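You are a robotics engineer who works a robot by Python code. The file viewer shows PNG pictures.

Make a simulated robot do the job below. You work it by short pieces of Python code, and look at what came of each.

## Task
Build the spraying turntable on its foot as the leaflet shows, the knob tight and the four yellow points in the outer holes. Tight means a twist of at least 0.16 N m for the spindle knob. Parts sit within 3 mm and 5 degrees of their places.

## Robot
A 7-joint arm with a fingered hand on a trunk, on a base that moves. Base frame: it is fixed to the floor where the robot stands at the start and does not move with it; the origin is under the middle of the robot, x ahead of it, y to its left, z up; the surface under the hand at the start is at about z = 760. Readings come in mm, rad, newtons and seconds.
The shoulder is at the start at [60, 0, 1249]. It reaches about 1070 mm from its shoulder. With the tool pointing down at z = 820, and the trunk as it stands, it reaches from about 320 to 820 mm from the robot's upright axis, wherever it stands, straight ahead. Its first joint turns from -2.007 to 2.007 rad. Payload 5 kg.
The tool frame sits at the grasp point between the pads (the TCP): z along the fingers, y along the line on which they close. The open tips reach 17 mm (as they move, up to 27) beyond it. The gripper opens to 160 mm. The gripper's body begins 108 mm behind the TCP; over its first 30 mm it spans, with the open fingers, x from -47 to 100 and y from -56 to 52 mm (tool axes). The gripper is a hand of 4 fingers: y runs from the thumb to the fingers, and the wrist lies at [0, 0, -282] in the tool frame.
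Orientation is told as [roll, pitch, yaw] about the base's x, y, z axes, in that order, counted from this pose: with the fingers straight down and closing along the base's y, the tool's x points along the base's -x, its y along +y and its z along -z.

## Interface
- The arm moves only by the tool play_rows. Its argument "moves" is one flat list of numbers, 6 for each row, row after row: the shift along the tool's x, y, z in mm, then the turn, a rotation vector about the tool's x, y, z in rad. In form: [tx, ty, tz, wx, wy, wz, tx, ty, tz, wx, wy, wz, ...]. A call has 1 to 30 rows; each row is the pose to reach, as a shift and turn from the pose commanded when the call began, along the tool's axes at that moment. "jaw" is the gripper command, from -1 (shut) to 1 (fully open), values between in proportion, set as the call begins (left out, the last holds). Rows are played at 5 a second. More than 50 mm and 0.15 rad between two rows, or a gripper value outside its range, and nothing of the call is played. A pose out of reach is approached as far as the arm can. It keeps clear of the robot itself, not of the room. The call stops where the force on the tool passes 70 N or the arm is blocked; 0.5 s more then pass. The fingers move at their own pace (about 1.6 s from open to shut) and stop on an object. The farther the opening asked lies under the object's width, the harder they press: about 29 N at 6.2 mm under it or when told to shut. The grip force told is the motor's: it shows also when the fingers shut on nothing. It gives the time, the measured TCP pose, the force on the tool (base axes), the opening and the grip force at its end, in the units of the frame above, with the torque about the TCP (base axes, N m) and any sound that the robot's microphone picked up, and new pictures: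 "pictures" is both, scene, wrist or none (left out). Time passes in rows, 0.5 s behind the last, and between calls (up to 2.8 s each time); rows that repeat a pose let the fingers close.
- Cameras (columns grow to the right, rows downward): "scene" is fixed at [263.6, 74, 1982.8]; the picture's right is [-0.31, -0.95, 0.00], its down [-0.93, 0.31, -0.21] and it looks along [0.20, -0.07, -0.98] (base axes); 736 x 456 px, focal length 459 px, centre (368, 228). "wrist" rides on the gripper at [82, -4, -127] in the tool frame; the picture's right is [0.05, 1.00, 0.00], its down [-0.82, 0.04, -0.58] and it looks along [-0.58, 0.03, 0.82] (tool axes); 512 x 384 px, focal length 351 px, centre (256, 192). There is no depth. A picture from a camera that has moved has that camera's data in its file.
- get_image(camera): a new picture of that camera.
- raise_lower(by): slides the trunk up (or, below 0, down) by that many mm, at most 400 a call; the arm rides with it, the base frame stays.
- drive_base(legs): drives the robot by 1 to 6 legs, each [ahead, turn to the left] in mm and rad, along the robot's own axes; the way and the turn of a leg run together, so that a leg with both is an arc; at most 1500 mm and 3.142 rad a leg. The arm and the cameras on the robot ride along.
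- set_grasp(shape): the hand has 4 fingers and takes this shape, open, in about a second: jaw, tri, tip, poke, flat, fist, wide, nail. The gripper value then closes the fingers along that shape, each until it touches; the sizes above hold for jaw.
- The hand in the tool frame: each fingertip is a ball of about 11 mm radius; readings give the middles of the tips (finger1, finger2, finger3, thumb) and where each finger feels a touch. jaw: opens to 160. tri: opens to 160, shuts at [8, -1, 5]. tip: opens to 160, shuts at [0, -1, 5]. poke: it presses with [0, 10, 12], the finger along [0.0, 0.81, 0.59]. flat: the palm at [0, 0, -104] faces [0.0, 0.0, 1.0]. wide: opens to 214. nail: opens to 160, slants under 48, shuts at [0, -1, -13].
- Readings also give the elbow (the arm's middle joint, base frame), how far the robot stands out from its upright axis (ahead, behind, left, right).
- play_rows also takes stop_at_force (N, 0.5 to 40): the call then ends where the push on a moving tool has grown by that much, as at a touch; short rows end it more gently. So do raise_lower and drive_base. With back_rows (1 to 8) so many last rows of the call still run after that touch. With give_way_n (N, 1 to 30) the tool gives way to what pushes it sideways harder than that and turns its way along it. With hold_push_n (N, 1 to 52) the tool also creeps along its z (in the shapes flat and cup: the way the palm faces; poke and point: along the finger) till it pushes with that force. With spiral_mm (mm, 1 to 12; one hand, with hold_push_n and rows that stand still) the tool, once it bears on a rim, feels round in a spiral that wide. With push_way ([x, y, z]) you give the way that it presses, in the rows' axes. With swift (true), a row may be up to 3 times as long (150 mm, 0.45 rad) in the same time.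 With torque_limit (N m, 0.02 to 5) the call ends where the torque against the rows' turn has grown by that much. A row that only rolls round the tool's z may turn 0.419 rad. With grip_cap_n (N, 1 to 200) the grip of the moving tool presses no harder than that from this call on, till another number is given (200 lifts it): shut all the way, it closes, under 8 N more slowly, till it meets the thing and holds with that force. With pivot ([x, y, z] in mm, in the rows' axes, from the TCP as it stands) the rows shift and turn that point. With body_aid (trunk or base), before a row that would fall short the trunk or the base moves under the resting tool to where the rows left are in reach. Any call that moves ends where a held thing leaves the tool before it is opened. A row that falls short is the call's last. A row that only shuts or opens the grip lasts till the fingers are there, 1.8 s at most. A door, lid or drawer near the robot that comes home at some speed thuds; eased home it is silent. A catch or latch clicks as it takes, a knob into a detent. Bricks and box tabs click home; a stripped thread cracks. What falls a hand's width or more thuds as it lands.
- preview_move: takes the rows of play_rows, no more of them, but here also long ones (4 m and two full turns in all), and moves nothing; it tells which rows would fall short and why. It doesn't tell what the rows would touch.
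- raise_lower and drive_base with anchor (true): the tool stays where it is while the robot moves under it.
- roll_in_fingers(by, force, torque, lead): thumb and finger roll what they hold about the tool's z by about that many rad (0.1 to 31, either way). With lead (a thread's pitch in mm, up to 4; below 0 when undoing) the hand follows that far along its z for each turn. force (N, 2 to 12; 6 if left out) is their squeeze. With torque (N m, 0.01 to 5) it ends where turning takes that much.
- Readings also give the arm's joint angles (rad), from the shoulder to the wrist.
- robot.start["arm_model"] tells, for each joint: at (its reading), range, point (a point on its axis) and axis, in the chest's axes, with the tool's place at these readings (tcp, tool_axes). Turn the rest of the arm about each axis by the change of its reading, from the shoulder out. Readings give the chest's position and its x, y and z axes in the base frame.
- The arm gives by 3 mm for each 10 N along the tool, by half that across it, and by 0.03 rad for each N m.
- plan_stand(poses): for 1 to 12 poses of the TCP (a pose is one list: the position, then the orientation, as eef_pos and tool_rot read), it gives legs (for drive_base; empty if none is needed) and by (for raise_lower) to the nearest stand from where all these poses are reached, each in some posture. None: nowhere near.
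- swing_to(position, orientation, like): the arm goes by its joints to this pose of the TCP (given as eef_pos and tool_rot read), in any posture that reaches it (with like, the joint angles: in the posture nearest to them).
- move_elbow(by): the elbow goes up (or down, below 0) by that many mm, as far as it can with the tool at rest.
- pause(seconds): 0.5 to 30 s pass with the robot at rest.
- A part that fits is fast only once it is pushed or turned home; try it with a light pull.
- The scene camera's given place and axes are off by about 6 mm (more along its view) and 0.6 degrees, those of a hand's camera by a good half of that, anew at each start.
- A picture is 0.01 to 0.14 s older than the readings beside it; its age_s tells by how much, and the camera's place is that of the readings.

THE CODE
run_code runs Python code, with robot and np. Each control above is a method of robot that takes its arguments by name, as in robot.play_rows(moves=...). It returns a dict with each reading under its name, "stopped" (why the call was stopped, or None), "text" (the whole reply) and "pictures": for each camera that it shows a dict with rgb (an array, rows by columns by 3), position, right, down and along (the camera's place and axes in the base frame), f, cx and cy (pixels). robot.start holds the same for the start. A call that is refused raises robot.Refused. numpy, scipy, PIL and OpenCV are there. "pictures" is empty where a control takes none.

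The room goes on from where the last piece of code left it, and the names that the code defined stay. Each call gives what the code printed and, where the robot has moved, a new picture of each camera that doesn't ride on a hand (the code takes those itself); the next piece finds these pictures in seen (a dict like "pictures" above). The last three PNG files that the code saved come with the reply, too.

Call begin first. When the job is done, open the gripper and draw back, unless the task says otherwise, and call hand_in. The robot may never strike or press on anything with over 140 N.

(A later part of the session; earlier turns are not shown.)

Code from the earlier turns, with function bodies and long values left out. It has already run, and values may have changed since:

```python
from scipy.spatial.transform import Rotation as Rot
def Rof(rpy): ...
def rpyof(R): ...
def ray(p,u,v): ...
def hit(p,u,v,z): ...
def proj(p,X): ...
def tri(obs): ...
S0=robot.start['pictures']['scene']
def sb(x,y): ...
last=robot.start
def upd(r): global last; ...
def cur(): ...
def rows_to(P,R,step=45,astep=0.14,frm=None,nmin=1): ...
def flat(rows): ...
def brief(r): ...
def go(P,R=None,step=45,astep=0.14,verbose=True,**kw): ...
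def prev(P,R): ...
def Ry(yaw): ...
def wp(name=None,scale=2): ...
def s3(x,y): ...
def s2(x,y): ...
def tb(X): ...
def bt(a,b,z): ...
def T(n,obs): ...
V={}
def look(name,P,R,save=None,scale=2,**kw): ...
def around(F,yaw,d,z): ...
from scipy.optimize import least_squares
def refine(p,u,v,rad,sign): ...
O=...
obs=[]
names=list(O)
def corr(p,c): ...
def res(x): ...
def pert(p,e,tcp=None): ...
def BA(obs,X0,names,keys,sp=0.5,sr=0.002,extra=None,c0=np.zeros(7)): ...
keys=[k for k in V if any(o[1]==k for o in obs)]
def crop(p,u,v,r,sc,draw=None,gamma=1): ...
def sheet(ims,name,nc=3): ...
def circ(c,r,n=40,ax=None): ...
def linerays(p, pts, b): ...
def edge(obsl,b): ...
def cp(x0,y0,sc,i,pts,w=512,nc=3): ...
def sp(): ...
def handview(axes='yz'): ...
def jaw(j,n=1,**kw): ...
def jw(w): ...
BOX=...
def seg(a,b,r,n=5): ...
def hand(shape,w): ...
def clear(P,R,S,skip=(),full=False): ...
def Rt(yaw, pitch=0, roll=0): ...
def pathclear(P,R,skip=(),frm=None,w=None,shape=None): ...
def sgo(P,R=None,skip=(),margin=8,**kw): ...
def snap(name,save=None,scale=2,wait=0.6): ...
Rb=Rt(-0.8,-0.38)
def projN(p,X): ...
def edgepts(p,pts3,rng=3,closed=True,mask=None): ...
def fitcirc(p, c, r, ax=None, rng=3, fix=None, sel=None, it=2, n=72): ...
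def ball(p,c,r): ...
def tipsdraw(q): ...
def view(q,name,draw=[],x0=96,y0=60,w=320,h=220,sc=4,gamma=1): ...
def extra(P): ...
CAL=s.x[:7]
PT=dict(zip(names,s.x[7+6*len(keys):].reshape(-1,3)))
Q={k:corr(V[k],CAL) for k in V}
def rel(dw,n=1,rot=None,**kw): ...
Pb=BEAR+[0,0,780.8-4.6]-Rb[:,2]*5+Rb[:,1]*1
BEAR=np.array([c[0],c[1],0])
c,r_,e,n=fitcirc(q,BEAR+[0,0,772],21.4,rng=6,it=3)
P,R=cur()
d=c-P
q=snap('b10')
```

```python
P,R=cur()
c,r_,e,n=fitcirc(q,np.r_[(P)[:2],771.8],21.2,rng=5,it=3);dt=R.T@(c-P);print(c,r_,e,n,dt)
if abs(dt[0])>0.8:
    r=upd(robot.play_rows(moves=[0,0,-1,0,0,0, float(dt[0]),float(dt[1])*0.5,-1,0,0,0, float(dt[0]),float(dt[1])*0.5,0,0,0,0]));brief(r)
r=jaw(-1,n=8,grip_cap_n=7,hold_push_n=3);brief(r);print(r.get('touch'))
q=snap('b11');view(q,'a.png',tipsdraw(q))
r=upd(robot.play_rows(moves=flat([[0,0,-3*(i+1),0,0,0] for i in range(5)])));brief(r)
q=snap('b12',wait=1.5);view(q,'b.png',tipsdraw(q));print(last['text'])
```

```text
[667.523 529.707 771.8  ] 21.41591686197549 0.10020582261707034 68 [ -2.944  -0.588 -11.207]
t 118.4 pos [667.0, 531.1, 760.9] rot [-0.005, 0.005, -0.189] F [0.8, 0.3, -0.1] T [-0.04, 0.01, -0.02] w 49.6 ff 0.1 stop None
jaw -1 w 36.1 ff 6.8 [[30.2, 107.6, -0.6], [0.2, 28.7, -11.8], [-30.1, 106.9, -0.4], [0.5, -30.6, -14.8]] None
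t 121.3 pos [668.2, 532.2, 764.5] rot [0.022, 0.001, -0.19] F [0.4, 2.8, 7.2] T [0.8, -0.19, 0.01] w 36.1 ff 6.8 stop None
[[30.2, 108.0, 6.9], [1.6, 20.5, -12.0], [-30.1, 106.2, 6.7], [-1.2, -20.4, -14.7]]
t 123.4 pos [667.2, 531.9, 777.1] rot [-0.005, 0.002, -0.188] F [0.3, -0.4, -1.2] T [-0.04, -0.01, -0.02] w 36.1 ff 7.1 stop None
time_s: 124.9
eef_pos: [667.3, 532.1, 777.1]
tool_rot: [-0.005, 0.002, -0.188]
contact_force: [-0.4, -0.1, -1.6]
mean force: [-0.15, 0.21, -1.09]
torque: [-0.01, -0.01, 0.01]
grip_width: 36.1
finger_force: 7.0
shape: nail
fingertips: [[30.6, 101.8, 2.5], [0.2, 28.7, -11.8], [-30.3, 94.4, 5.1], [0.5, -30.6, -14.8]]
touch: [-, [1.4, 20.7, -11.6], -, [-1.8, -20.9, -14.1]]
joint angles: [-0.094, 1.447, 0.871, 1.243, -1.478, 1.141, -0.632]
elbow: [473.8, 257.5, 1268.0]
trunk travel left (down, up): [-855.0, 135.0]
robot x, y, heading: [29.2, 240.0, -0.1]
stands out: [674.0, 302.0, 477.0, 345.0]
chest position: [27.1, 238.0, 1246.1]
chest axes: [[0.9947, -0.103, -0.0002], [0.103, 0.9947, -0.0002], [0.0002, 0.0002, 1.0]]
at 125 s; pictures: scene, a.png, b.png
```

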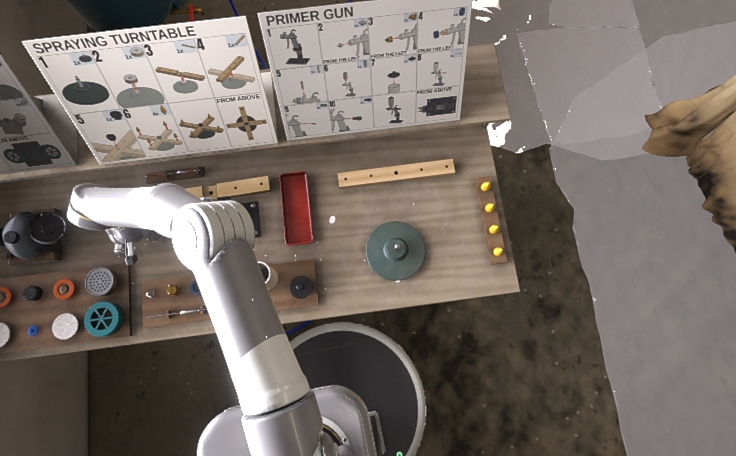

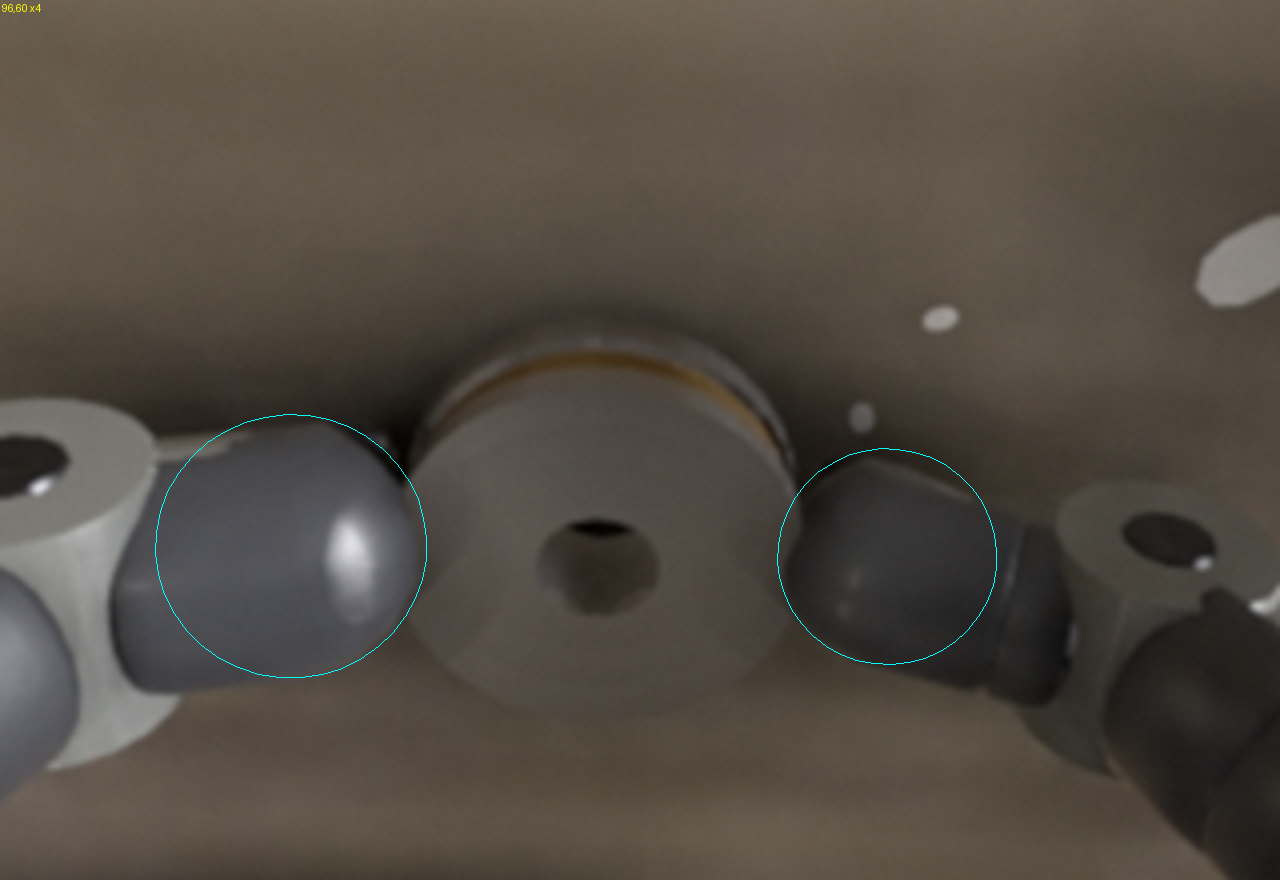

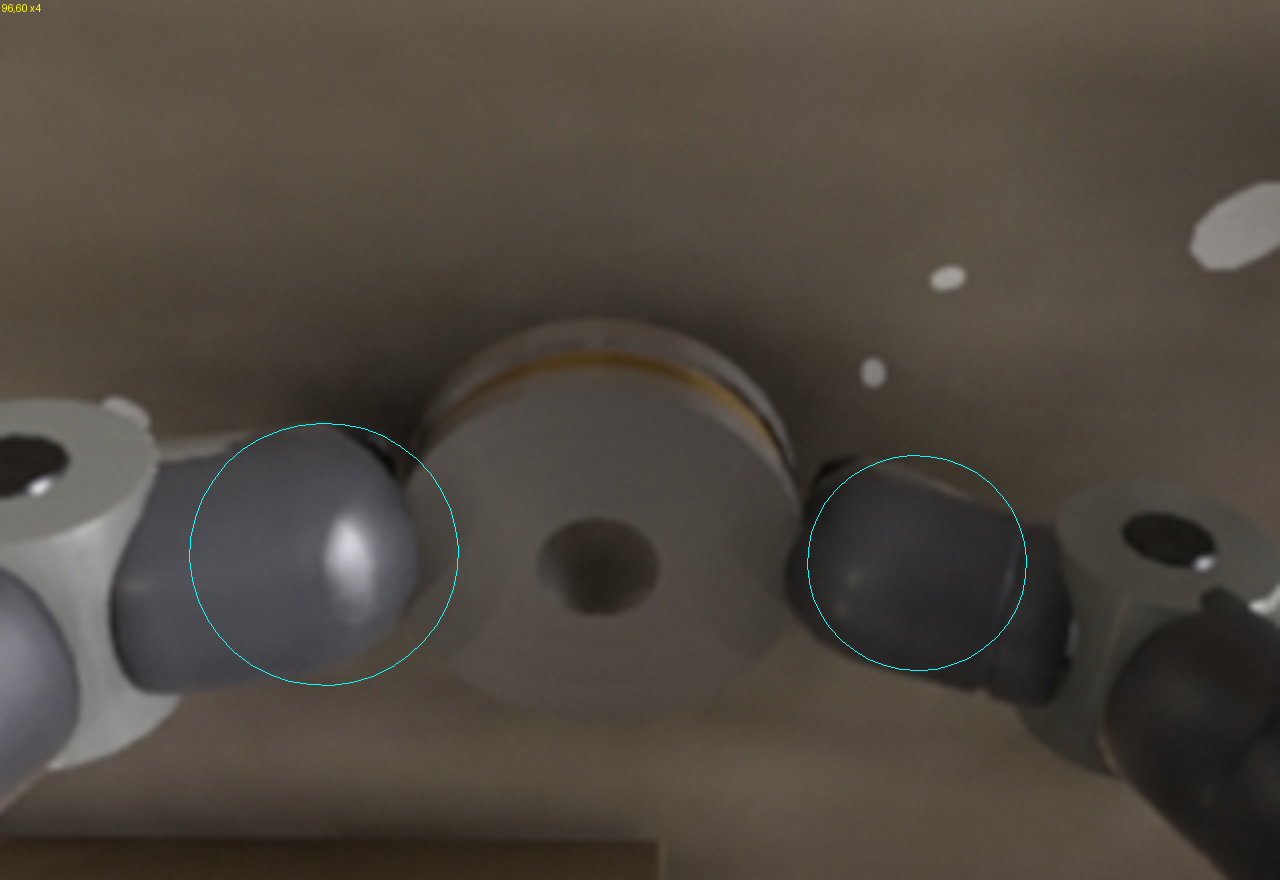

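```python
for k in ['f0','f1','f2','f3','f4','f5','b0','b1','b2','b3','b4','b5','b6','b7','b8','b9','b10','b11','b12']:
    p=V[k];P,R=p['tcp'];print(k,R.T@(p['position']-P),R.T@p['along'],R.T@p['right'])
q=snap('b13',wait=1.0);print(last['text']);p=V['b13'];P,R=p['tcp'];print(R.T@(p['position']-P),R.T@p['along'],R.T@p['right'])
```

```text
f0 [  81.062   -6.276 -126.719] [-0.577  0.031  0.816] [0.054 0.999 0.   ]
f1 [  83.235   -5.654 -127.506] [-0.577  0.026  0.816] [0.049 0.999 0.002]
f2 [  80.443   -5.574 -127.142] [-0.577  0.029  0.816] [0.051 0.999 0.   ]
f3 [  79.996   -6.917 -128.975] [-0.577  0.032  0.816] [ 0.053  0.999 -0.002]
f4 [  80.983   -4.967 -127.945] [-0.575  0.028  0.817] [0.052 0.999 0.002]
f5 [  84.487   -5.954 -126.508] [-0.577  0.032  0.816] [ 0.054  0.999 -0.001]
b0 [  81.215   -5.911 -127.799] [-0.578  0.03   0.816] [0.052 0.999 0.   ]
b1 [  81.72    -5.319 -126.97 ] [-0.577  0.027  0.817] [0.049 0.999 0.002]
b2 [  80.583   -5.021 -127.052] [-0.576  0.03   0.817] [ 0.051  0.999 -0.001]
b3 [  80.66    -5.22  -127.073] [-0.576  0.031  0.817] [ 0.051  0.999 -0.002]
b4 [  80.559   -4.989 -125.753] [-0.577  0.03   0.816] [ 0.049  0.999 -0.002]
b5 [  79.732   -5.675 -125.731] [-0.579  0.03   0.815] [0.051 0.999 0.   ]
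b6 [  80.776   -5.777 -127.981] [-0.577  0.028  0.817] [0.05  0.999 0.001]
b7 [  81.175   -5.813 -128.016] [-0.577  0.028  0.816] [0.051 0.999 0.001]
b8 [  80.936   -4.126 -126.499] [-0.576  0.03   0.817] [ 0.051  0.999 -0.001]
b9 [  83.09    -6.526 -125.755] [-0.578  0.031  0.816] [ 0.051  0.999 -0.002]
b10 [  83.823   -6.087 -127.926] [-0.577  0.031  0.816] [ 0.051  0.999 -0.002]
b11 [  80.583   -4.547 -127.226] [-0.576  0.031  0.817] [ 0.053  0.999 -0.   ]
b12 [  81.397   -7.523 -127.201] [-0.577  0.03   0.816] [ 0.051  0.999 -0.   ]
time_s: 125.9
eef_pos: [667.2, 532.1, 777.1]
tool_rot: [-0.005, 0.002, -0.188]
contact_force: [-1.2, 0.6, -1.1]
mean force: [-0.05, 0.05, -1.07]
torque: [0.01, -0.03, -0.01]
grip_width: 36.1
finger_force: 7.3
shape: nail
fingertips: [[30.6, 101.8, 2.5], [0.2, 28.7, -11.8], [-30.3, 94.4, 5.1], [0.5, -30.6, -14.8]]
touch: [-, [2.1, 19.9, -12.3], -, [-2.0, -20.6, -13.6]]
joint angles: [-0.094, 1.447, 0.871, 1.243, -1.478, 1.141, -0.632]
elbow: [473.8, 257.5, 1268.0]
trunk travel left (down, up): [-855.0, 135.0]
robot x, y, heading: [29.2, 240.0, -0.1]
stands out: [674.0, 302.0, 477.0, 345.0]
chest position: [27.1, 238.0, 1246.1]
chest axes: [[0.9947, -0.103, -0.0002], [0.103, 0.9947, -0.0002], [0.0002, 0.0002, 1.0]]
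[  81.397   -7.523 -127.201] [-0.577  0.03   0.816] [ 0.051  0.999 -0.   ]
at 126 s; pictures: scene
```

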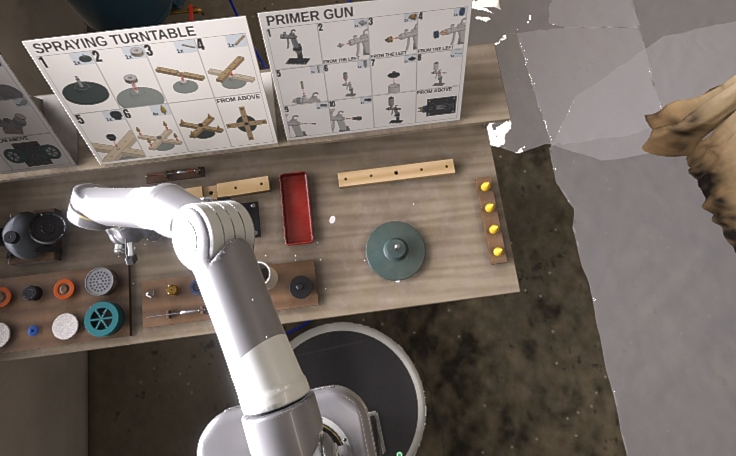

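```python
def camR(p):
    U,_,Vt=np.linalg.svd(np.c_[p['right'],p['down'],p['along']]);return U@Vt
ks=[k for k in V if 'tcp' in V[k] and k!='b13']
MP=np.mean([V[k]['tcp'][1].T@(V[k]['position']-V[k]['tcp'][0]) for k in ks],0)
MR=Rot.from_matrix([V[k]['tcp'][1].T@camR(V[k]) for k in ks]).mean().as_matrix()
print(MP,np.std([V[k]['tcp'][1].T@(V[k]['position']-V[k]['tcp'][0]) for k in ks],0),np.std([Rot.from_matrix(MR.T@V[k]['tcp'][1].T@camR(V[k])).as_rotvec() for k in ks],0))
def avgview(p):
    if 'tcp' not in p: return p
    P,R=p['tcp'];q=dict(p);q['position']=(np.array(p['position'])+P+R@MP)/2
    q['right'],q['down'],q['along']=Rot.from_matrix([camR(p),R@MR]).mean().as_matrix().T
    return q
VR=dict(V)   # raw
for k in V: V[k]=avgview(VR[k])
s=BA(obs,np.array([PT[n] for n in names]),names,keys,sp=0.6,sr=0.0012,extra=extra,c0=CAL)
CAL=s.x[:7];print(np.round(CAL,5).tolist(),np.sqrt(np.mean(s.fun[:2*len(obs)]**2))*0.2)
E=s.x[7:7+6*len(keys)].reshape(-1,6)
for k,e in zip(keys,E): print(k,e[:3],e[3:]*1000)
PT=dict(zip(names,s.x[7+6*len(keys):].reshape(-1,3)))
Q={k:corr(V[k],CAL) for k in V}
Q.update({k:pert(corr(V[k],CAL),E[i]) for i,k in enumerate(keys)})
def setmount():
    global CP,CR
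    CP=MP+MR@CAL[:3];CR=MR@Rot.from_rotvec(CAL[3:6]).as_matrix()
setmount();print(CP,CR.T)
def tcpof(q):
    R=camR(q)@CR.T;return q['position']-R@CP,R
def snap(name,save=None,scale=2,wait=0.6):
    if wait: upd(robot.pause(seconds=wait))
    p=wp(save,scale);p['tcp']=cur();VR[name]=p;V[name]=avgview(p);Q[name]=corr(V[name],CAL);return Q[name]
def tipsdraw(q):
    P,R=tcpof(q);f=last['fingertips']
    return [(ball(q,P+R@np.array(f[1]),10.5),'cyan'),(ball(q,P+R@np.array(f[3]),12),'cyan')]
Xs=T('studtop',[(Q['f0'],*s2(487,252)),(Q['f1'],*s2(495,318)),(Q['f2'],*s2(487,340)),(Q['f4'],*s2(477,96)),(Q['f5'],*s2(615,93))])
Xb=T('hubtop',[(Q['f0'],*s2(487,206)),(Q['f1'],*s2(497,264)),(Q['f2'],*s2(489,284)),(Q['f3'],*s2(165,242)),(Q['f5'],*s2(594,102))])
def fitcirc_multi(qs,c,r,rng=3,it=3,sel=None,n=90):
    c=np.array(c,float)
    for _ in range(it):
        D=[]
        for p in qs:
            pts=circ(c,r,n)[:-1];uv,g,ok=edgepts(p,pts,rng);u0=projN(p,pts)
            ok&=(u0[:,0]>4)&(u0[:,0]<507)&(u0[:,1]>4)&(u0[:,1]<379)
            if sel: ok&=sel(p,pts,c)
            D.append((p['position'],np.array([ray(p,u,v)[1] for u,v in uv[ok]])))
        def res(x): return np.concatenate([np.linalg.norm((o+d*((x[2]-o[2])/d[:,2])[:,None])[:,:2]-x[:2],axis=1)-x[3] for o,d in D if len(d)])
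        s=least_squares(res,np.r_[c,r],loss='cauchy',f_scale=0.2);c=s.x[:3];r=s.x[3]
    return c,r,np.median(abs(s.fun))
fq=[Q[k] for k in ['f0','f1','f2','f3','f4','f5']]
print('hub',fitcirc_multi(fq,Xb+[0,0,1],24))
far=lambda p,pts,c:((pts-c)[:,:2]@((c-p['position'])[:2]/np.linalg.norm((c-p['position'])[:2]))>-20)
print('rim',fitcirc_multi(fq,[Xb[0],Xb[1],770],80,rng=5,sel=far))
view(Q['b12'],'a.png',tipsdraw(Q['b12']))
```

```text
[  81.399   -5.684 -127.153] [1.245 0.768 0.823] [0.001 0.001 0.001]
[4.44833, -2.20139, -1.44386, 0.00283, -0.00078, -0.00065, 0.00034] 0.08906576153188134
W1 [-0.162 -0.411 -0.439] [-0.736  0.341 -0.08 ]
W2 [ 0.398 -0.137  0.04 ] [ 0.396 -0.937 -2.402]
W4 [-0.562  0.413 -0.072] [-0.781  0.546  1.017]
W5 [ 0.334  0.154 -0.093] [ 0.558 -0.322 -0.004]
f0 [ 0.534  0.248 -0.15 ] [ 0.118 -0.279  0.334]
f1 [-0.356 -0.201 -0.043] [-0.314  0.393  0.672]
f2 [0.368 0.238 0.115] [-0.319 -0.483  0.644]
f3 [-0.577 -0.424 -0.334] [ 0.481  0.64  -0.613]
f4 [-0.333 -0.157  0.292] [ 0.333  0.151 -0.873]
f5 [0.323 0.264 0.536] [-0.035 -0.326  0.779]
[  84.255   -1.377 -127.061] [[ 0.051  0.999  0.001]
 [-0.817  0.043 -0.575]
 [-0.575  0.029  0.818]]
studtop [434.208 -64.396 845.147] table [438.645  16.574 845.147] [array([-0.9,  0.8]), array([0. , 0.3]), array([-0.4, -1. ]), array([-0.1,  0.1]), array([ 0.2, -0.1])]
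hubtop [433.64  -64.912 797.582] table [438.181  15.962 797.582] [array([ 0.2, -0.2]), array([0.3, 0.2]), array([-0.5,  0.1]), array([0.4, 0.3]), array([-0.7,  0.4])]
hub (array([434.165, -64.662, 799.552]), np.float64(23.9491169483763), np.float64(0.08984476110528661))
rim (array([434.063, -64.521, 771.141]), np.float64(79.33846768139601), np.float64(0.2993674319869015))
at 126 s; pictures: a.png
```

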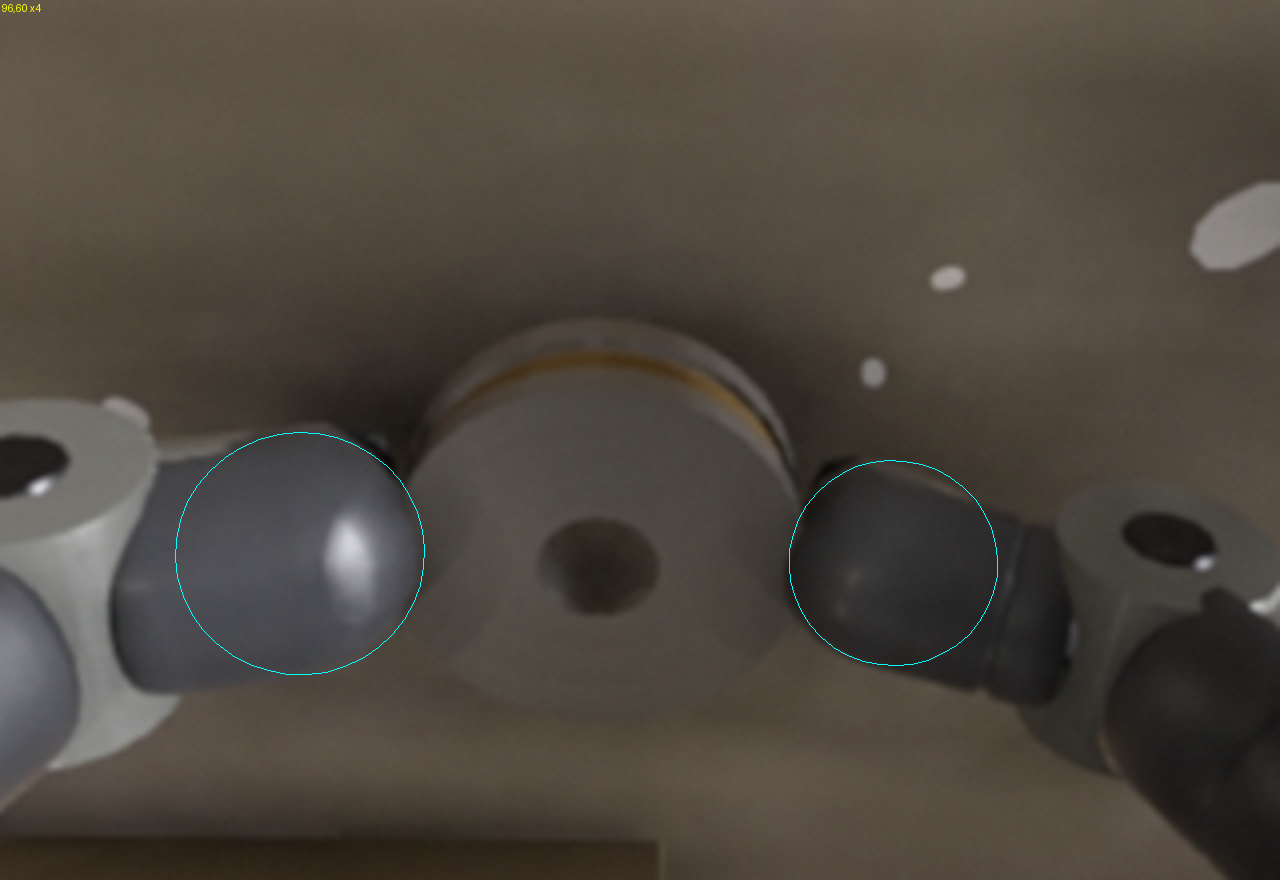

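```python
SP=np.array([434.1,-64.6,0])
_hand=hand
def hand(shape,w):
    if shape=='nail':
        S=_hand('tip',w);return S
    return _hand(shape,w)
P,R=cur()
go(P+[0,0,40],Rt(0),step=10)
sgo(bt(520,650,1090),Rt(0),step=30)
sgo(bt(450,150,1090),Rt(0),step=35)
sgo(SP+[0,0,890],Rt(0),step=30)
q=snap('s0','a.png');print(last['text'])
```

```text
t 127.1 pos [669.4, 529.8, 817.0] rot [-0.003, -0.001, -0.181] F [0.1, 0.8, -0.3] T [0.03, 0.02, 0.04] w 36.1 ff 6.8 stop None
t 129.5 pos [627.0, 544.7, 1090.6] rot [0.005, 0.003, -0.189] F [-0.4, -0.1, -0.8] T [0.03, 0.01, 0.02] w 36.1 ff 7.5 stop None
t 133.0 pos [473.0, 63.3, 1090.3] rot [0.004, -0.001, -0.187] F [-0.8, 0.0, -0.6] T [-0.03, 0.04, -0.01] w 36.1 ff 6.6 stop None
t 135.2 pos [436.6, -64.8, 887.5] rot [-0.003, 0.003, -0.178] F [-0.8, 0.0, -1.3] T [-0.01, -0.05, 0.0] w 36.1 ff 7.3 stop None
time_s: 135.8
eef_pos: [438.2, -66.7, 887.1]
tool_rot: [-0.005, 0.003, -0.178]
contact_force: [0.3, -0.5, -1.5]
mean force: [-0.47, -0.11, -1.47]
torque: [0.0, -0.04, 0.03]
grip_width: 36.1
finger_force: 7.2
shape: nail
fingertips: [[30.6, 101.8, 2.5], [0.5, 29.8, -11.7], [-30.3, 94.4, 5.1], [0.5, -30.6, -14.8]]
touch: [-, [0.4, 19.1, -12.4], -, [-2.5, -21.4, -14.2]]
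joint angles: [1.408, 1.031, 0.969, 2.073, -1.536, 0.974, -1.375]
elbow: [143.2, -109.0, 1426.6]
trunk travel left (down, up): [-855.0, 135.0]
robot x, y, heading: [29.1, 240.0, -0.1]
stands out: [500.0, 302.0, 345.0, 416.0]
chest position: [27.0, 237.5, 1246.5]
chest axes: [[0.9947, -0.103, -0.0001], [0.103, 0.9947, 0.0002], [0.0001, -0.0002, 1.0]]
at 136 s; pictures: scene, a.png
```

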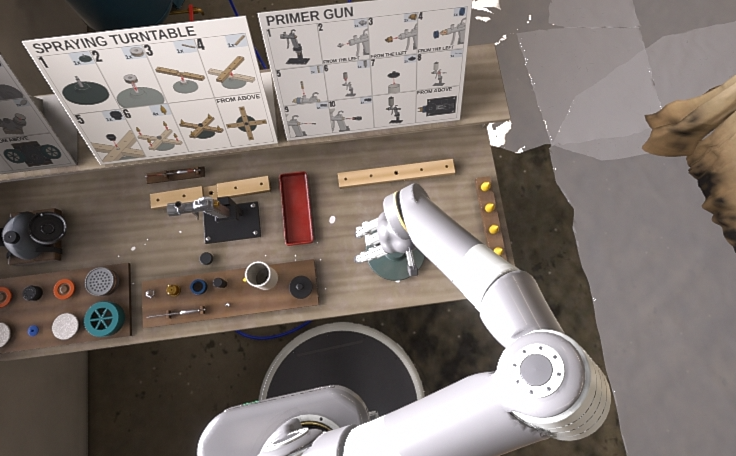

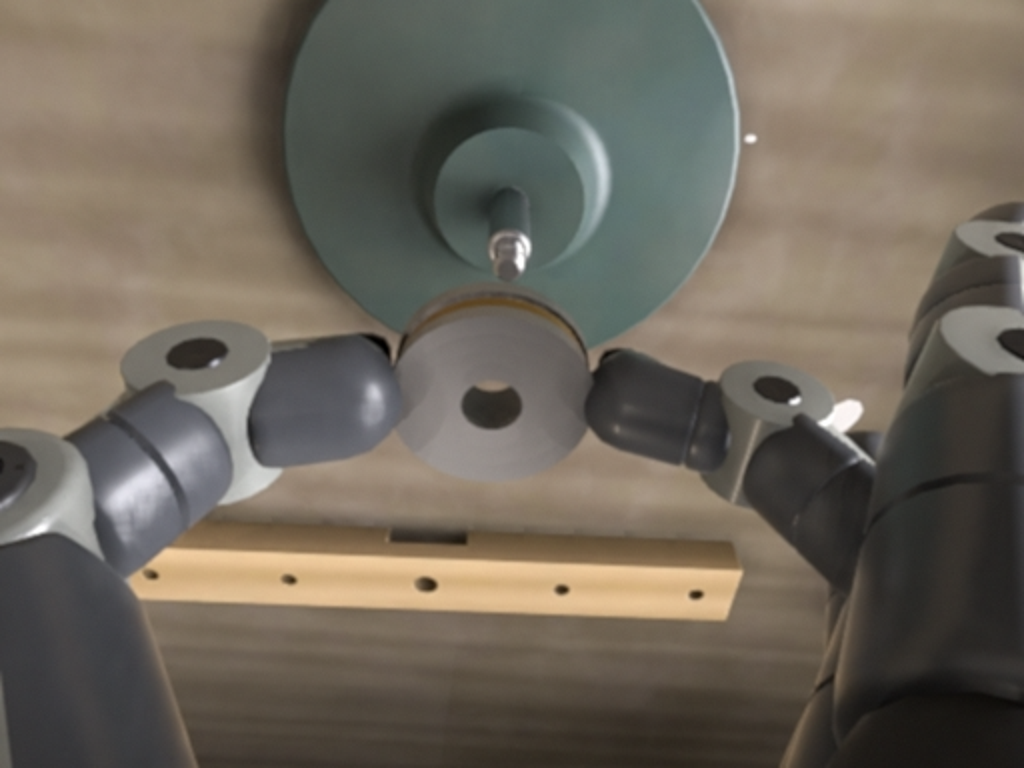

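```python
def toolcam(q):
    t=dict(q);t['position']=CP.copy();t['right'],t['down'],t['along']=CR.T;return t
def circT(c,r,ax,n=72):
    ax=np.array(ax,float)/np.linalg.norm(ax);e1=np.array([1.,0,0])-ax[0]*ax;e1/=np.linalg.norm(e1);e2=np.cross(ax,e1)
    t=np.linspace(0,2*np.pi,n+1);return np.array(c)+r*np.outer(np.cos(t),e1)+r*np.outer(np.sin(t),e2)
def rays(p,uv):
    d=p['along']+np.outer((uv[:,0]-p['cx'])/p['f'],p['right'])+np.outer((uv[:,1]-p['cy'])/p['f'],p['down']);return d
def fitpose(t,c,circles,rng=4,it=3,tilt=(0,0),st=0.3):
    # circles: list of (dz, r, selector on angle)
    x=np.r_[c,tilt].astype(float);ang=np.linspace(0,2*np.pi,73)[:-1]
    for _ in range(it):
        D=[]
        for dz,r,sel in circles:
            ax=np.array([x[3],x[4],1]);ax/=np.linalg.norm(ax)
            uv,g,ok=edgepts(t,circT(x[:3]+ax*dz,r,ax)[:-1],rng)
            if sel: ok&=sel(ang)
            D.append((dz,r,rays(t,uv[ok])))
        def res(x):
            ax=np.array([x[3],x[4],1]);ax/=np.linalg.norm(ax);o=[]
            for dz,r,d in D:
                cc=x[:3]+ax*dz;H=t['position']+d*(((cc-t['position'])@ax)/(d@ax))[:,None];o.append(np.linalg.norm(H-cc,axis=1)-r)
            return np.r_[np.concatenate(o),x[3:]/st*0.1]
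        s=least_squares(res,x,loss='cauchy',f_scale=0.12);x=s.x;rng=max(2,rng-1)
    return x,np.median(abs(s.fun))
t=toolcam(q)
for rr in (21.0,21.25,21.5):
    x,e=fitpose(t,[-1,-1,-12],[(0,rr,lambda a:(abs(np.sin(a))<0.93)&(np.cos(a)<0.75)),(0,6.3*rr/21.25,None),(12,rr,lambda a:np.cos(a)>0.5)]);print(rr,x,e)
x,e=fitpose(t,[-1,-1,-12],[(0,21.25,lambda a:(abs(np.sin(a))<0.93)&(np.cos(a)<0.75)),(0,6.3,None),(12,21.25,lambda a:np.cos(a)>0.5)])
ax=np.array([x[3],x[4],1])
view(t,'a.png',[(circT(x[:3],21.25,ax),'red'),(circT(x[:3],6.3,ax),'red'),(circT(x[:3]+12*ax,21.25,ax),'blue'),(circT(x[:3]+12*ax,6.3,ax),'blue')],x0=176,y0=120,w=140,h=130,sc=8)
LM={n:PT[n] for n in PT}
LMr={n:(O[n][0],{'sBig':14}.get(n,4.5 if n!='A3' else 8)) for n in O}
def locate(q,use,hub=False,verbose=True):
    ob=[]
    for n in use:
        u,v=proj(q,LM[n]);uu,vv=refine(q,u,v,LMr[n][1],LMr[n][0]);ob.append((LM[n],np.array([uu,vv])))
    if hub:
        uv,g,ok=edgepts(q,circ(SP+[0,0,799.55],23.95,72)[:-1],4);uv=uv[ok]
    def res(e):
        p=pert(q,e);o=[(proj(p,X)-uv_)/0.25 for X,uv_ in ob]
        if hub:
            d=rays(p,uv);H=p['position']+d*((799.55-p['position'][2])/d[:,2])[:,None];o.append((np.linalg.norm((H-SP)[:,:2],axis=1)-23.95)/0.4)
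        return np.r_[np.concatenate(o),e[:3]/0.8,e[3:]/0.001]
    s=least_squares(res,np.zeros(6),loss='soft_l1',x_scale='jac')
    if verbose: print('locate',s.x[:3],s.x[3:]*1000,np.round(s.fun[:2*len(ob)]*0.25,1))
    return pert(q,s.x)
q2=locate(q,['sC','A2','A3','A4','A5'],hub=True)
print(tcpof(q2)[0],rpyof(tcpof(q2)[1]),tcpof(q)[0],cur()[0])
```

```text
21.0 [ -3.682  -1.185 -10.122  -0.034  -0.004] 0.08185793135515684
21.25 [-4.6   -1.179 -8.903 -0.032 -0.008] 0.06865432457773579
21.5 [-5.558 -1.178 -7.623 -0.029 -0.006] 0.07835823987487878
locate [-1.051  0.428  0.535] [-0.023 -0.754 -0.652] [ 0.   0.2  0.1  0.1 -0.1  0.1 -0.   0.  -0.1  0. ]
[436.345 -66.383 888.356] [-0.005  0.002 -0.179] [437.395 -66.812 887.823] [438.2 -66.7 887.1]
at 136 s; pictures: a.png
```

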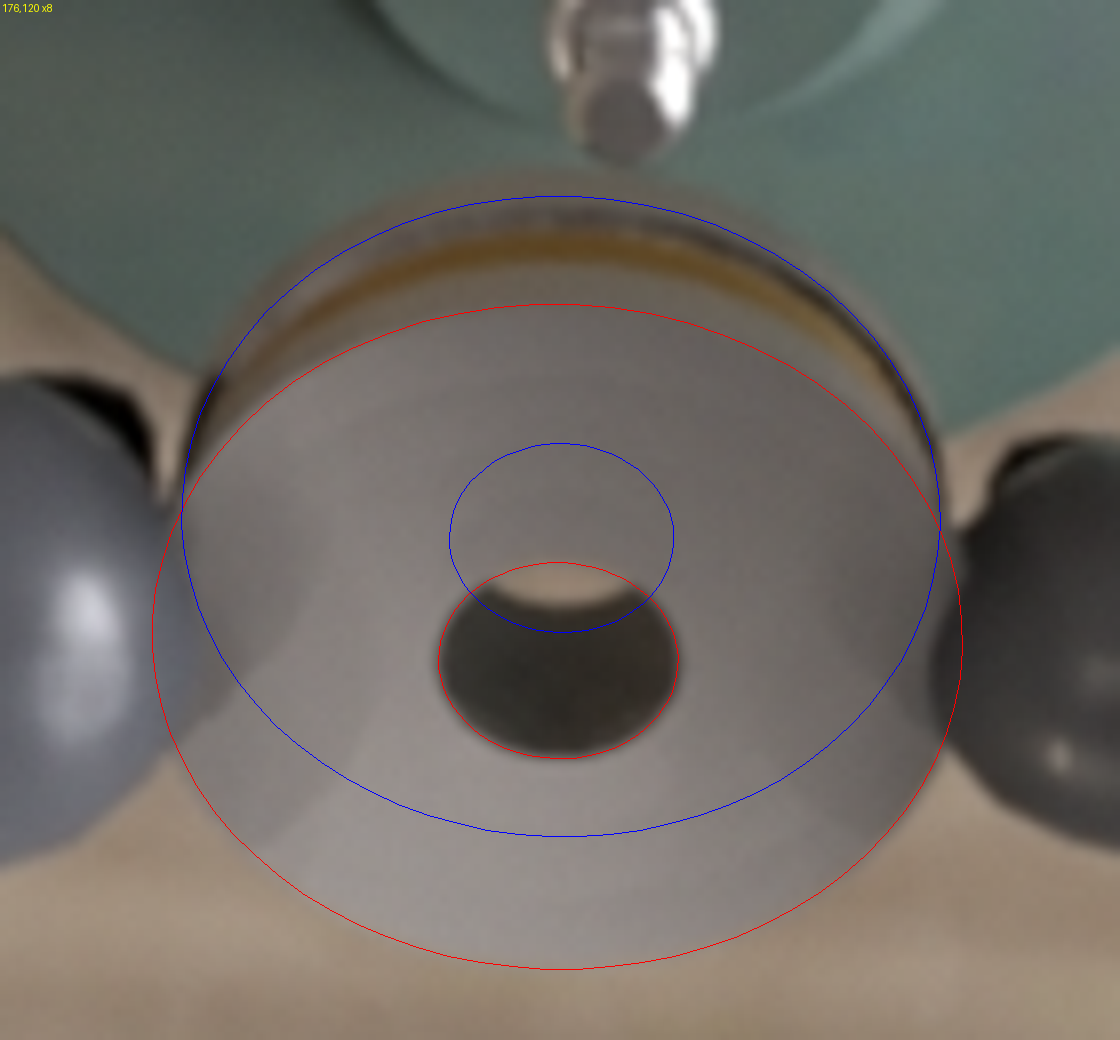

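```python
for k in ['b0','b1','b2']:
    print(fitcirc(Q[k],[669.8,455.7,774],21.0,rng=5))
bc=[(0,21.0,lambda a:(abs(np.sin(a))<0.93)&(np.cos(a)<0.75)),(0,6.25,None),(14,21.0,lambda a:np.cos(a)>0.6),(14,6.25,lambda a:np.cos(a)<-0.8)]
x,e=fitpose(t,[-2.5,-1.2,-11.5],bc,rng=3);print(x,e)
ax=np.array([x[3],x[4],1])
view(t,'a.png',[(circT(x[:3],21.,ax),'red'),(circT(x[:3],6.25,ax),'red'),(circT(x[:3]+14*ax,21.,ax),'blue'),(circT(x[:3]+14*ax,6.25,ax),'blue')],x0=176,y0=120,w=140,h=130,sc=8)
```

```text
(array([670.042, 457.161, 774.   ]), np.float64(21.060213694238225), np.float64(0.08391681662196859), np.int64(71))
(array([668.291, 457.627, 774.   ]), np.float64(21.100718676061543), np.float64(0.08488990913012984), np.int64(64))
(array([669.467, 457.367, 774.   ]), np.float64(21.068042779953693), np.float64(0.057463579172978285), np.int64(65))
[ -2.092  -1.196 -12.153  -0.011  -0.012] 0.06362368407916108
at 136 s; pictures: a.png
```

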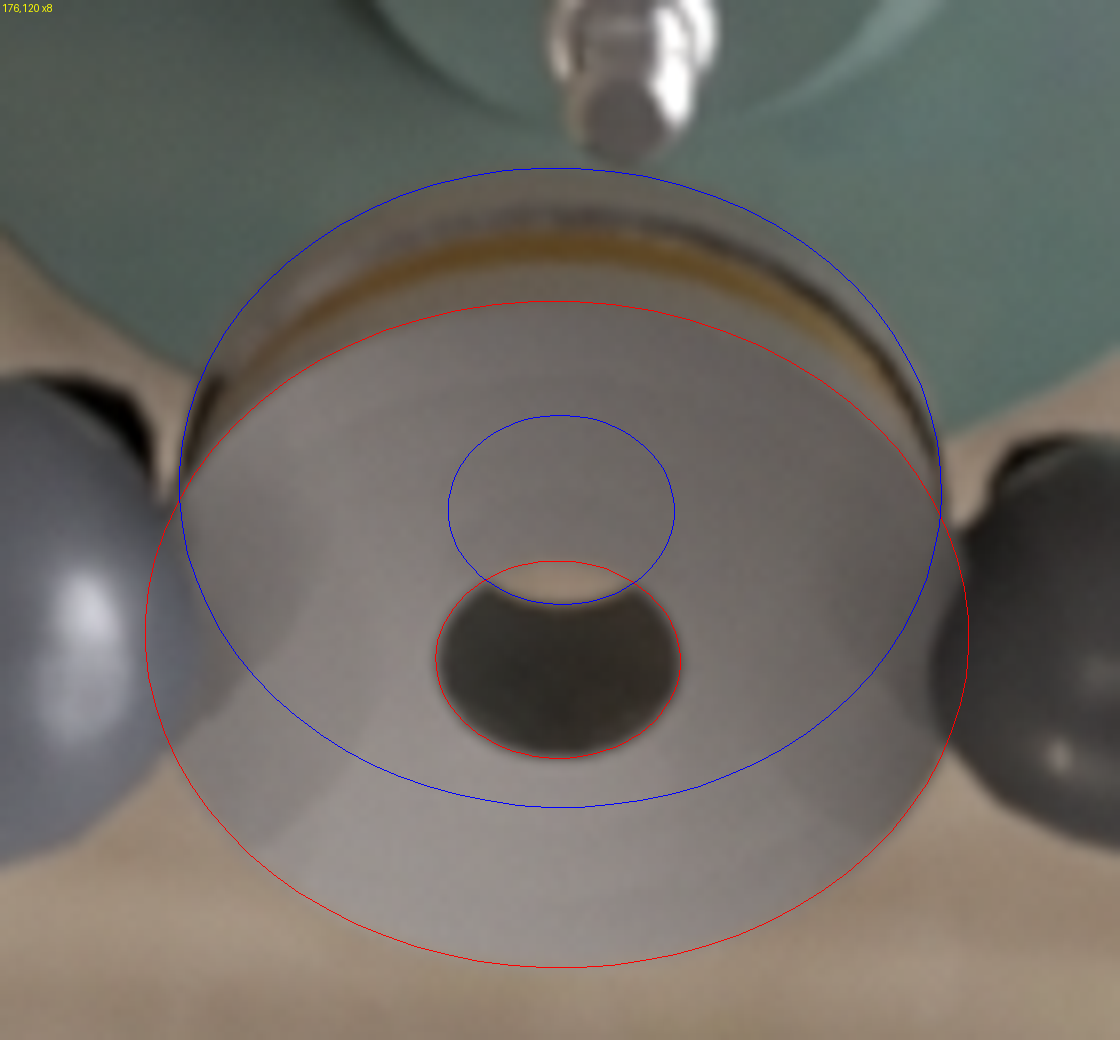

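```python
hb=x[:3]+14*ax
def mv(dw,rot=None,n=None,step=5,hold=0,**kw):
    # shift in world axes from the commanded pose
    R=cur()[1];d=R.T@np.array(dw,float);w=np.zeros(3) if rot is None else R.T@np.array(rot,float)
    if n is None: n=int(max(1,np.ceil(np.linalg.norm(d)/step),np.ceil(np.linalg.norm(w)/0.06)))
    rows=[list(np.r_[d,w]*(i+1)/n) for i in range(n)]+[list(np.r_[d,w])]*hold
    r=upd(robot.play_rows(moves=flat(rows),**kw));brief(r)
    extra_=[l for l in r['text'].split('\n') if l.split(':')[0] not in ('time_s','eef_pos','tool_rot','contact_force','torque','grip_width','finger_force','shape','fingertips','joint angles','elbow','trunk travel left (down, up)','robot x, y, heading','stands out','chest position','chest axes',"joints allow a turn about the tool's z of") and not l.startswith('stopped')]
    if extra_: print('   ',' | '.join(extra_))
    return r
def rotto(Rn,Rc): return Rot.from_matrix(Rn@Rc.T).as_rotvec()
P,R=tcpof(q2)
mv(SP+[0,0,851]-(P+R@hb),step=8)
q=snap('s1','a.png');q2=locate(q,['sC','A3','A4'],hub=True)
P,R=tcpof(q2);print(P+R@hb-SP,rpyof(R))
```

```text
t 137.2 pos [432.1, -64.2, 853.1] rot [-0.004, 0.002, -0.181] F [-0.3, 0.0, -0.7] T [0.0, 0.05, 0.02] w 36.1 ff 7.0 stop None
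    touch: [-, [1.3, 19.6, -12.6], -, [-2.0, -21.3, -14.7]]
locate [-0.972 -0.1    0.607] [0.089 0.186 0.153] [ 0.   0.1 -0.  -0.   0.1 -0.1]
[ -2.405  -0.063 851.64 ] [-0.004  0.002 -0.18 ]
at 138 s; pictures: scene, a.png
```

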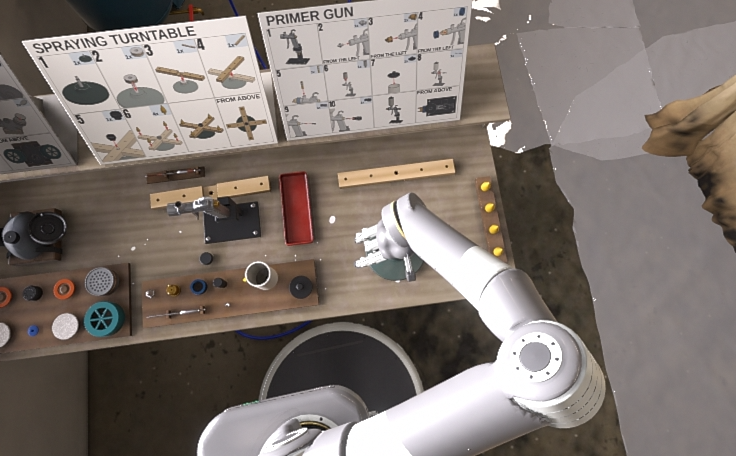

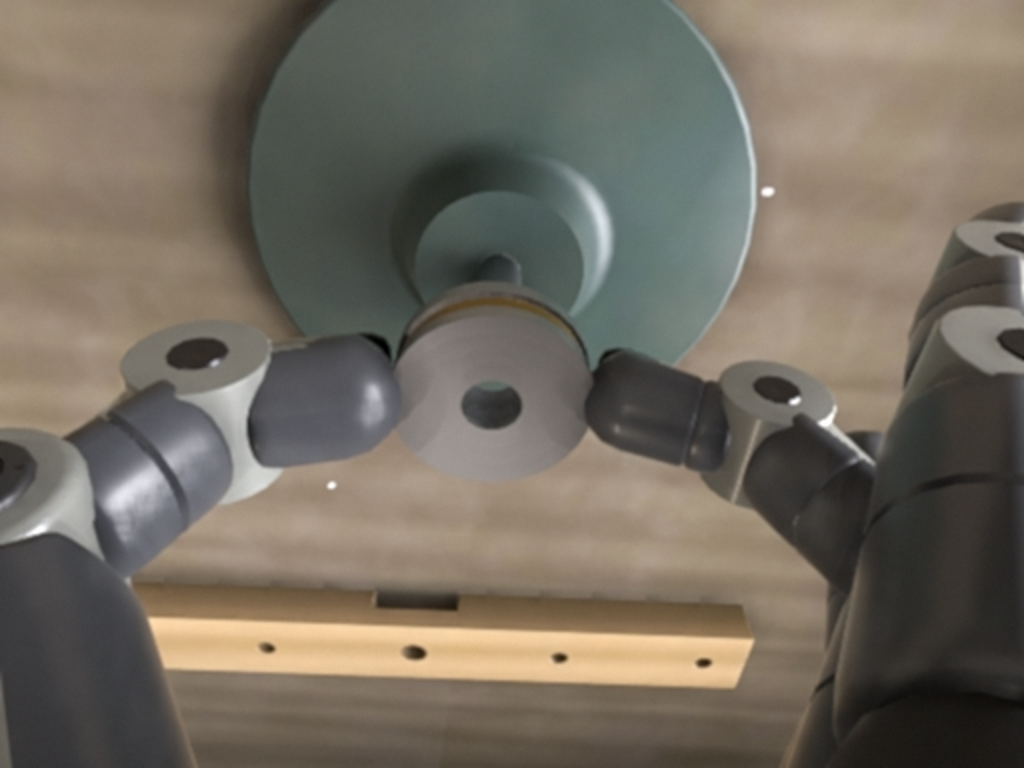

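```python
def err(h,use,hub=True,name='s2',save='a.png'):
    global q,q2
    q=snap(name,save);q2=locate(q,use,hub=hub);P,R=tcpof(q2);e=P+R@h-SP;print('err',e,rpyof(R));return e
mv([2.2,0.06,-2],n=2)
e=err(hb,['sA','sC','A2','A3','A4','A5'])
mv([-e[0],-e[1],0],n=1)
mv([0,0,-12],step=1.2,stop_at_force=3)
e=err(hb,['sA','sC','A2','A3','A4','A5'],hub=False)
```

```text
t 138.4 pos [432.4, -62.3, 850.6] rot [-0.002, 0.002, -0.178] F [0.5, -1.0, -1.3] T [0.02, 0.0, 0.01] w 36.1 ff 6.5 stop None
    touch: [-, [1.1, 19.4, -12.2], -, [-1.8, -21.0, -13.6]]
locate [-0.577 -0.238 -0.069] [-0.196  0.281 -1.598] [ 0.2  0.  -0.   0.2 -0.2 -0.  -0.1  0.   0.  -0.1 -0.  -0.1]
err [  0.115   0.184 850.38 ] [-0.004  0.003 -0.179]
t 139.3 pos [433.5, -62.8, 851.9] rot [-0.002, 0.002, -0.178] F [0.0, -0.2, -1.1] T [0.03, 0.01, -0.01] w 36.1 ff 7.3 stop None
    touch: [-, [0.5, 19.5, -11.9], -, [-1.8, -21.5, -13.7]]
t 141.8 pos [434.3, -63.2, 840.8] rot [-0.003, 0.002, -0.178] F [0.3, -0.1, -1.0] T [0.02, -0.03, 0.02] w 36.1 ff 7.1 stop None
    touch: [-, [1.0, 19.7, -11.8], -, [-1.7, -21.1, -13.5]]
locate [-0.66  0.36  0.31] [ 0.151  0.311 -1.613] [ 0.1  0.   0.2  0.1 -0.1 -0.  -0.4  0.   0.  -0.   0.  -0.1]
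err [  0.943  -0.686 838.303] [-0.004  0.002 -0.179]
at 142 s; pictures: scene, a.png
```

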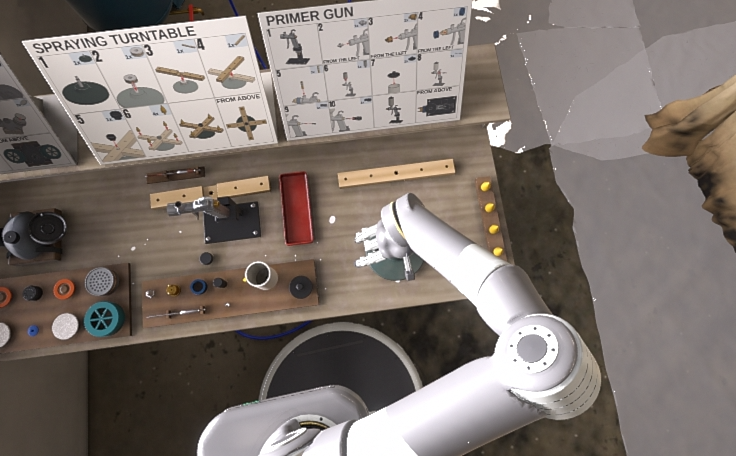

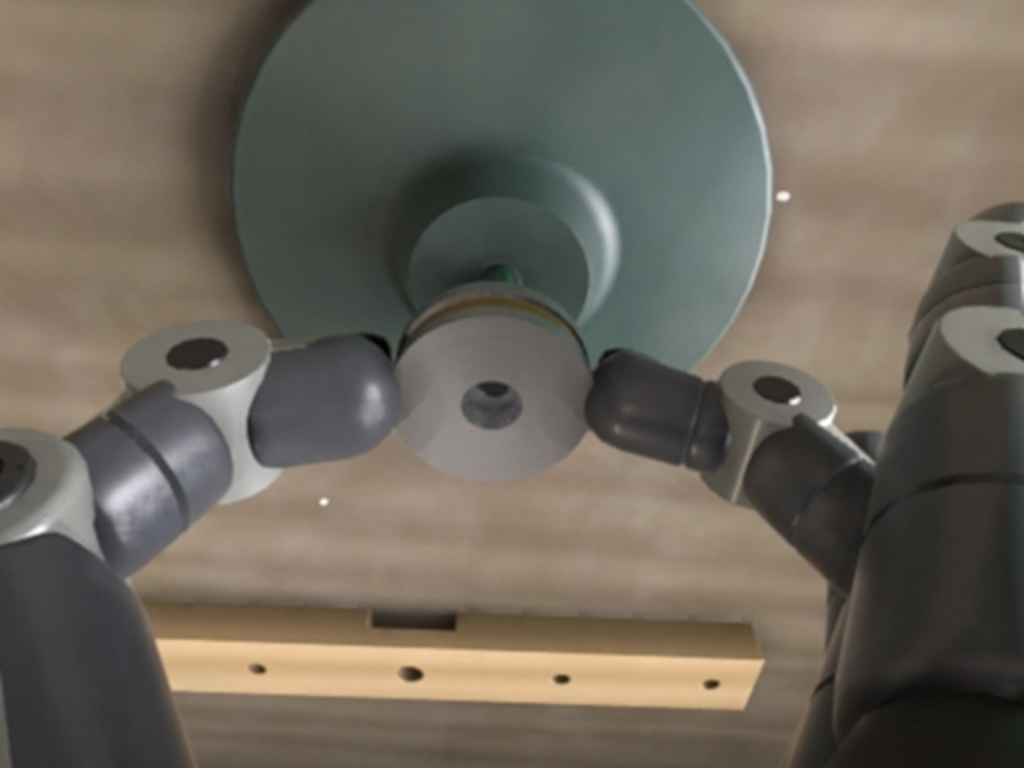

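```python
mv([-0.7,0.5,0],n=1)
mv([0,0,-14],step=1.0,stop_at_force=3)
e=err(hb,['sA','sC','A2','A3','A4','A5'],hub=False)
```

```text
t 142.8 pos [432.5, -63.1, 840.6] rot [-0.004, 0.001, -0.179] F [-0.1, -0.4, -1.1] T [-0.02, 0.02, 0.02] w 36.1 ff 7.2 stop None
    touch: [-, [0.7, 19.9, -12.4], -, [-1.6, -21.3, -14.1]]
t 145.0 pos [432.8, -63.5, 835.4] rot [-0.004, 0.001, -0.179] F [-0.3, 0.7, 0.8] T [0.02, 0.01, 0.0] w 36.4 ff 6.4 stop stopped in row 9: the force on the tool changed by as much as was asked; the commanded pose now lies on the row's line, as far along as the tool got
    touch: [-, [0.8, 19.9, -12.2], -, [-2.3, -21.5, -14.6]]
locate [-0.361  0.261 -0.463] [ 0.26   0.127 -0.44 ] [ 0.2 -0.   0.   0.  -0.1 -0.  -0.2  0.   0.  -0.   0.1  0. ]
err [ -0.692  -0.672 832.808] [-0.004  0.002 -0.18 ]
at 146 s; pictures: scene, a.png
```

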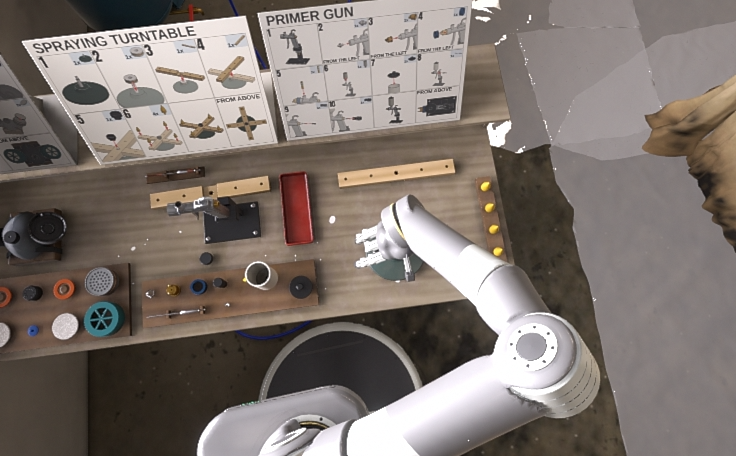

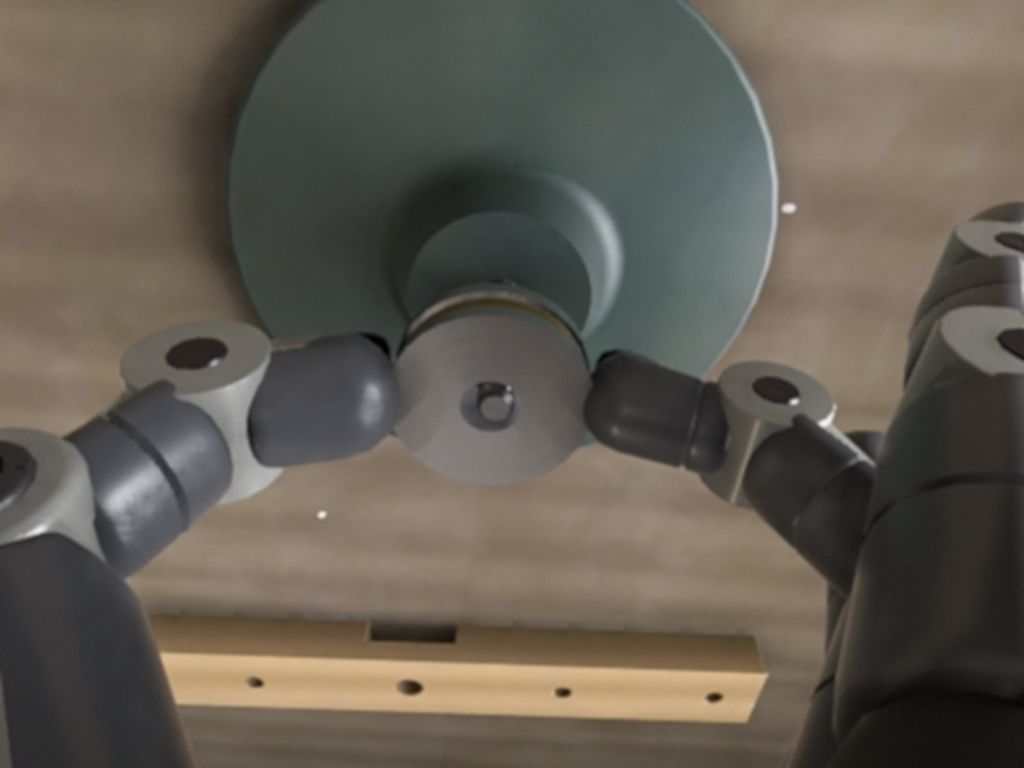

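```python
mv([0.6,0.9,0.8],n=1,hold=1)
mv([0,0,-8],step=0.8,stop_at_force=3)
e=err(hb,['sA','sC','A2','A3','A4','A5'],hub=False,save=None)
view(q2,'a.png',[(circ(SP+[0,0,846],4),'red')],x0=176,y0=120,w=140,h=130,sc=8)
```

```text
t 146.1 pos [433.5, -61.9, 834.3] rot [-0.004, 0.001, -0.177] F [0.2, 0.0, -0.5] T [0.01, -0.02, 0.01] w 36.4 ff 7.2 stop None
    touch: [-, [0.8, 19.5, -12.4], -, [-1.5, -21.0, -13.8]]
t 148.4 pos [433.3, -63.4, 827.8] rot [-0.005, 0.002, -0.179] F [0.9, -1.7, -0.1] T [-0.03, 0.0, 0.01] w 36.4 ff 7.0 stop None
    touch: [-, [0.8, 20.4, -12.2], -, [-1.9, -21.0, -14.4]]
locate [-0.236  0.058 -0.175] [ 0.065  0.368 -1.154] [ 0.1  0.   0.1  0.1 -0.4 -0.1 -0.1  0.   0.  -0.1  0.1 -0.1]
err [  0.507   0.468 825.399] [-0.003  0.003 -0.18 ]
at 149 s; pictures: scene, a.png
```

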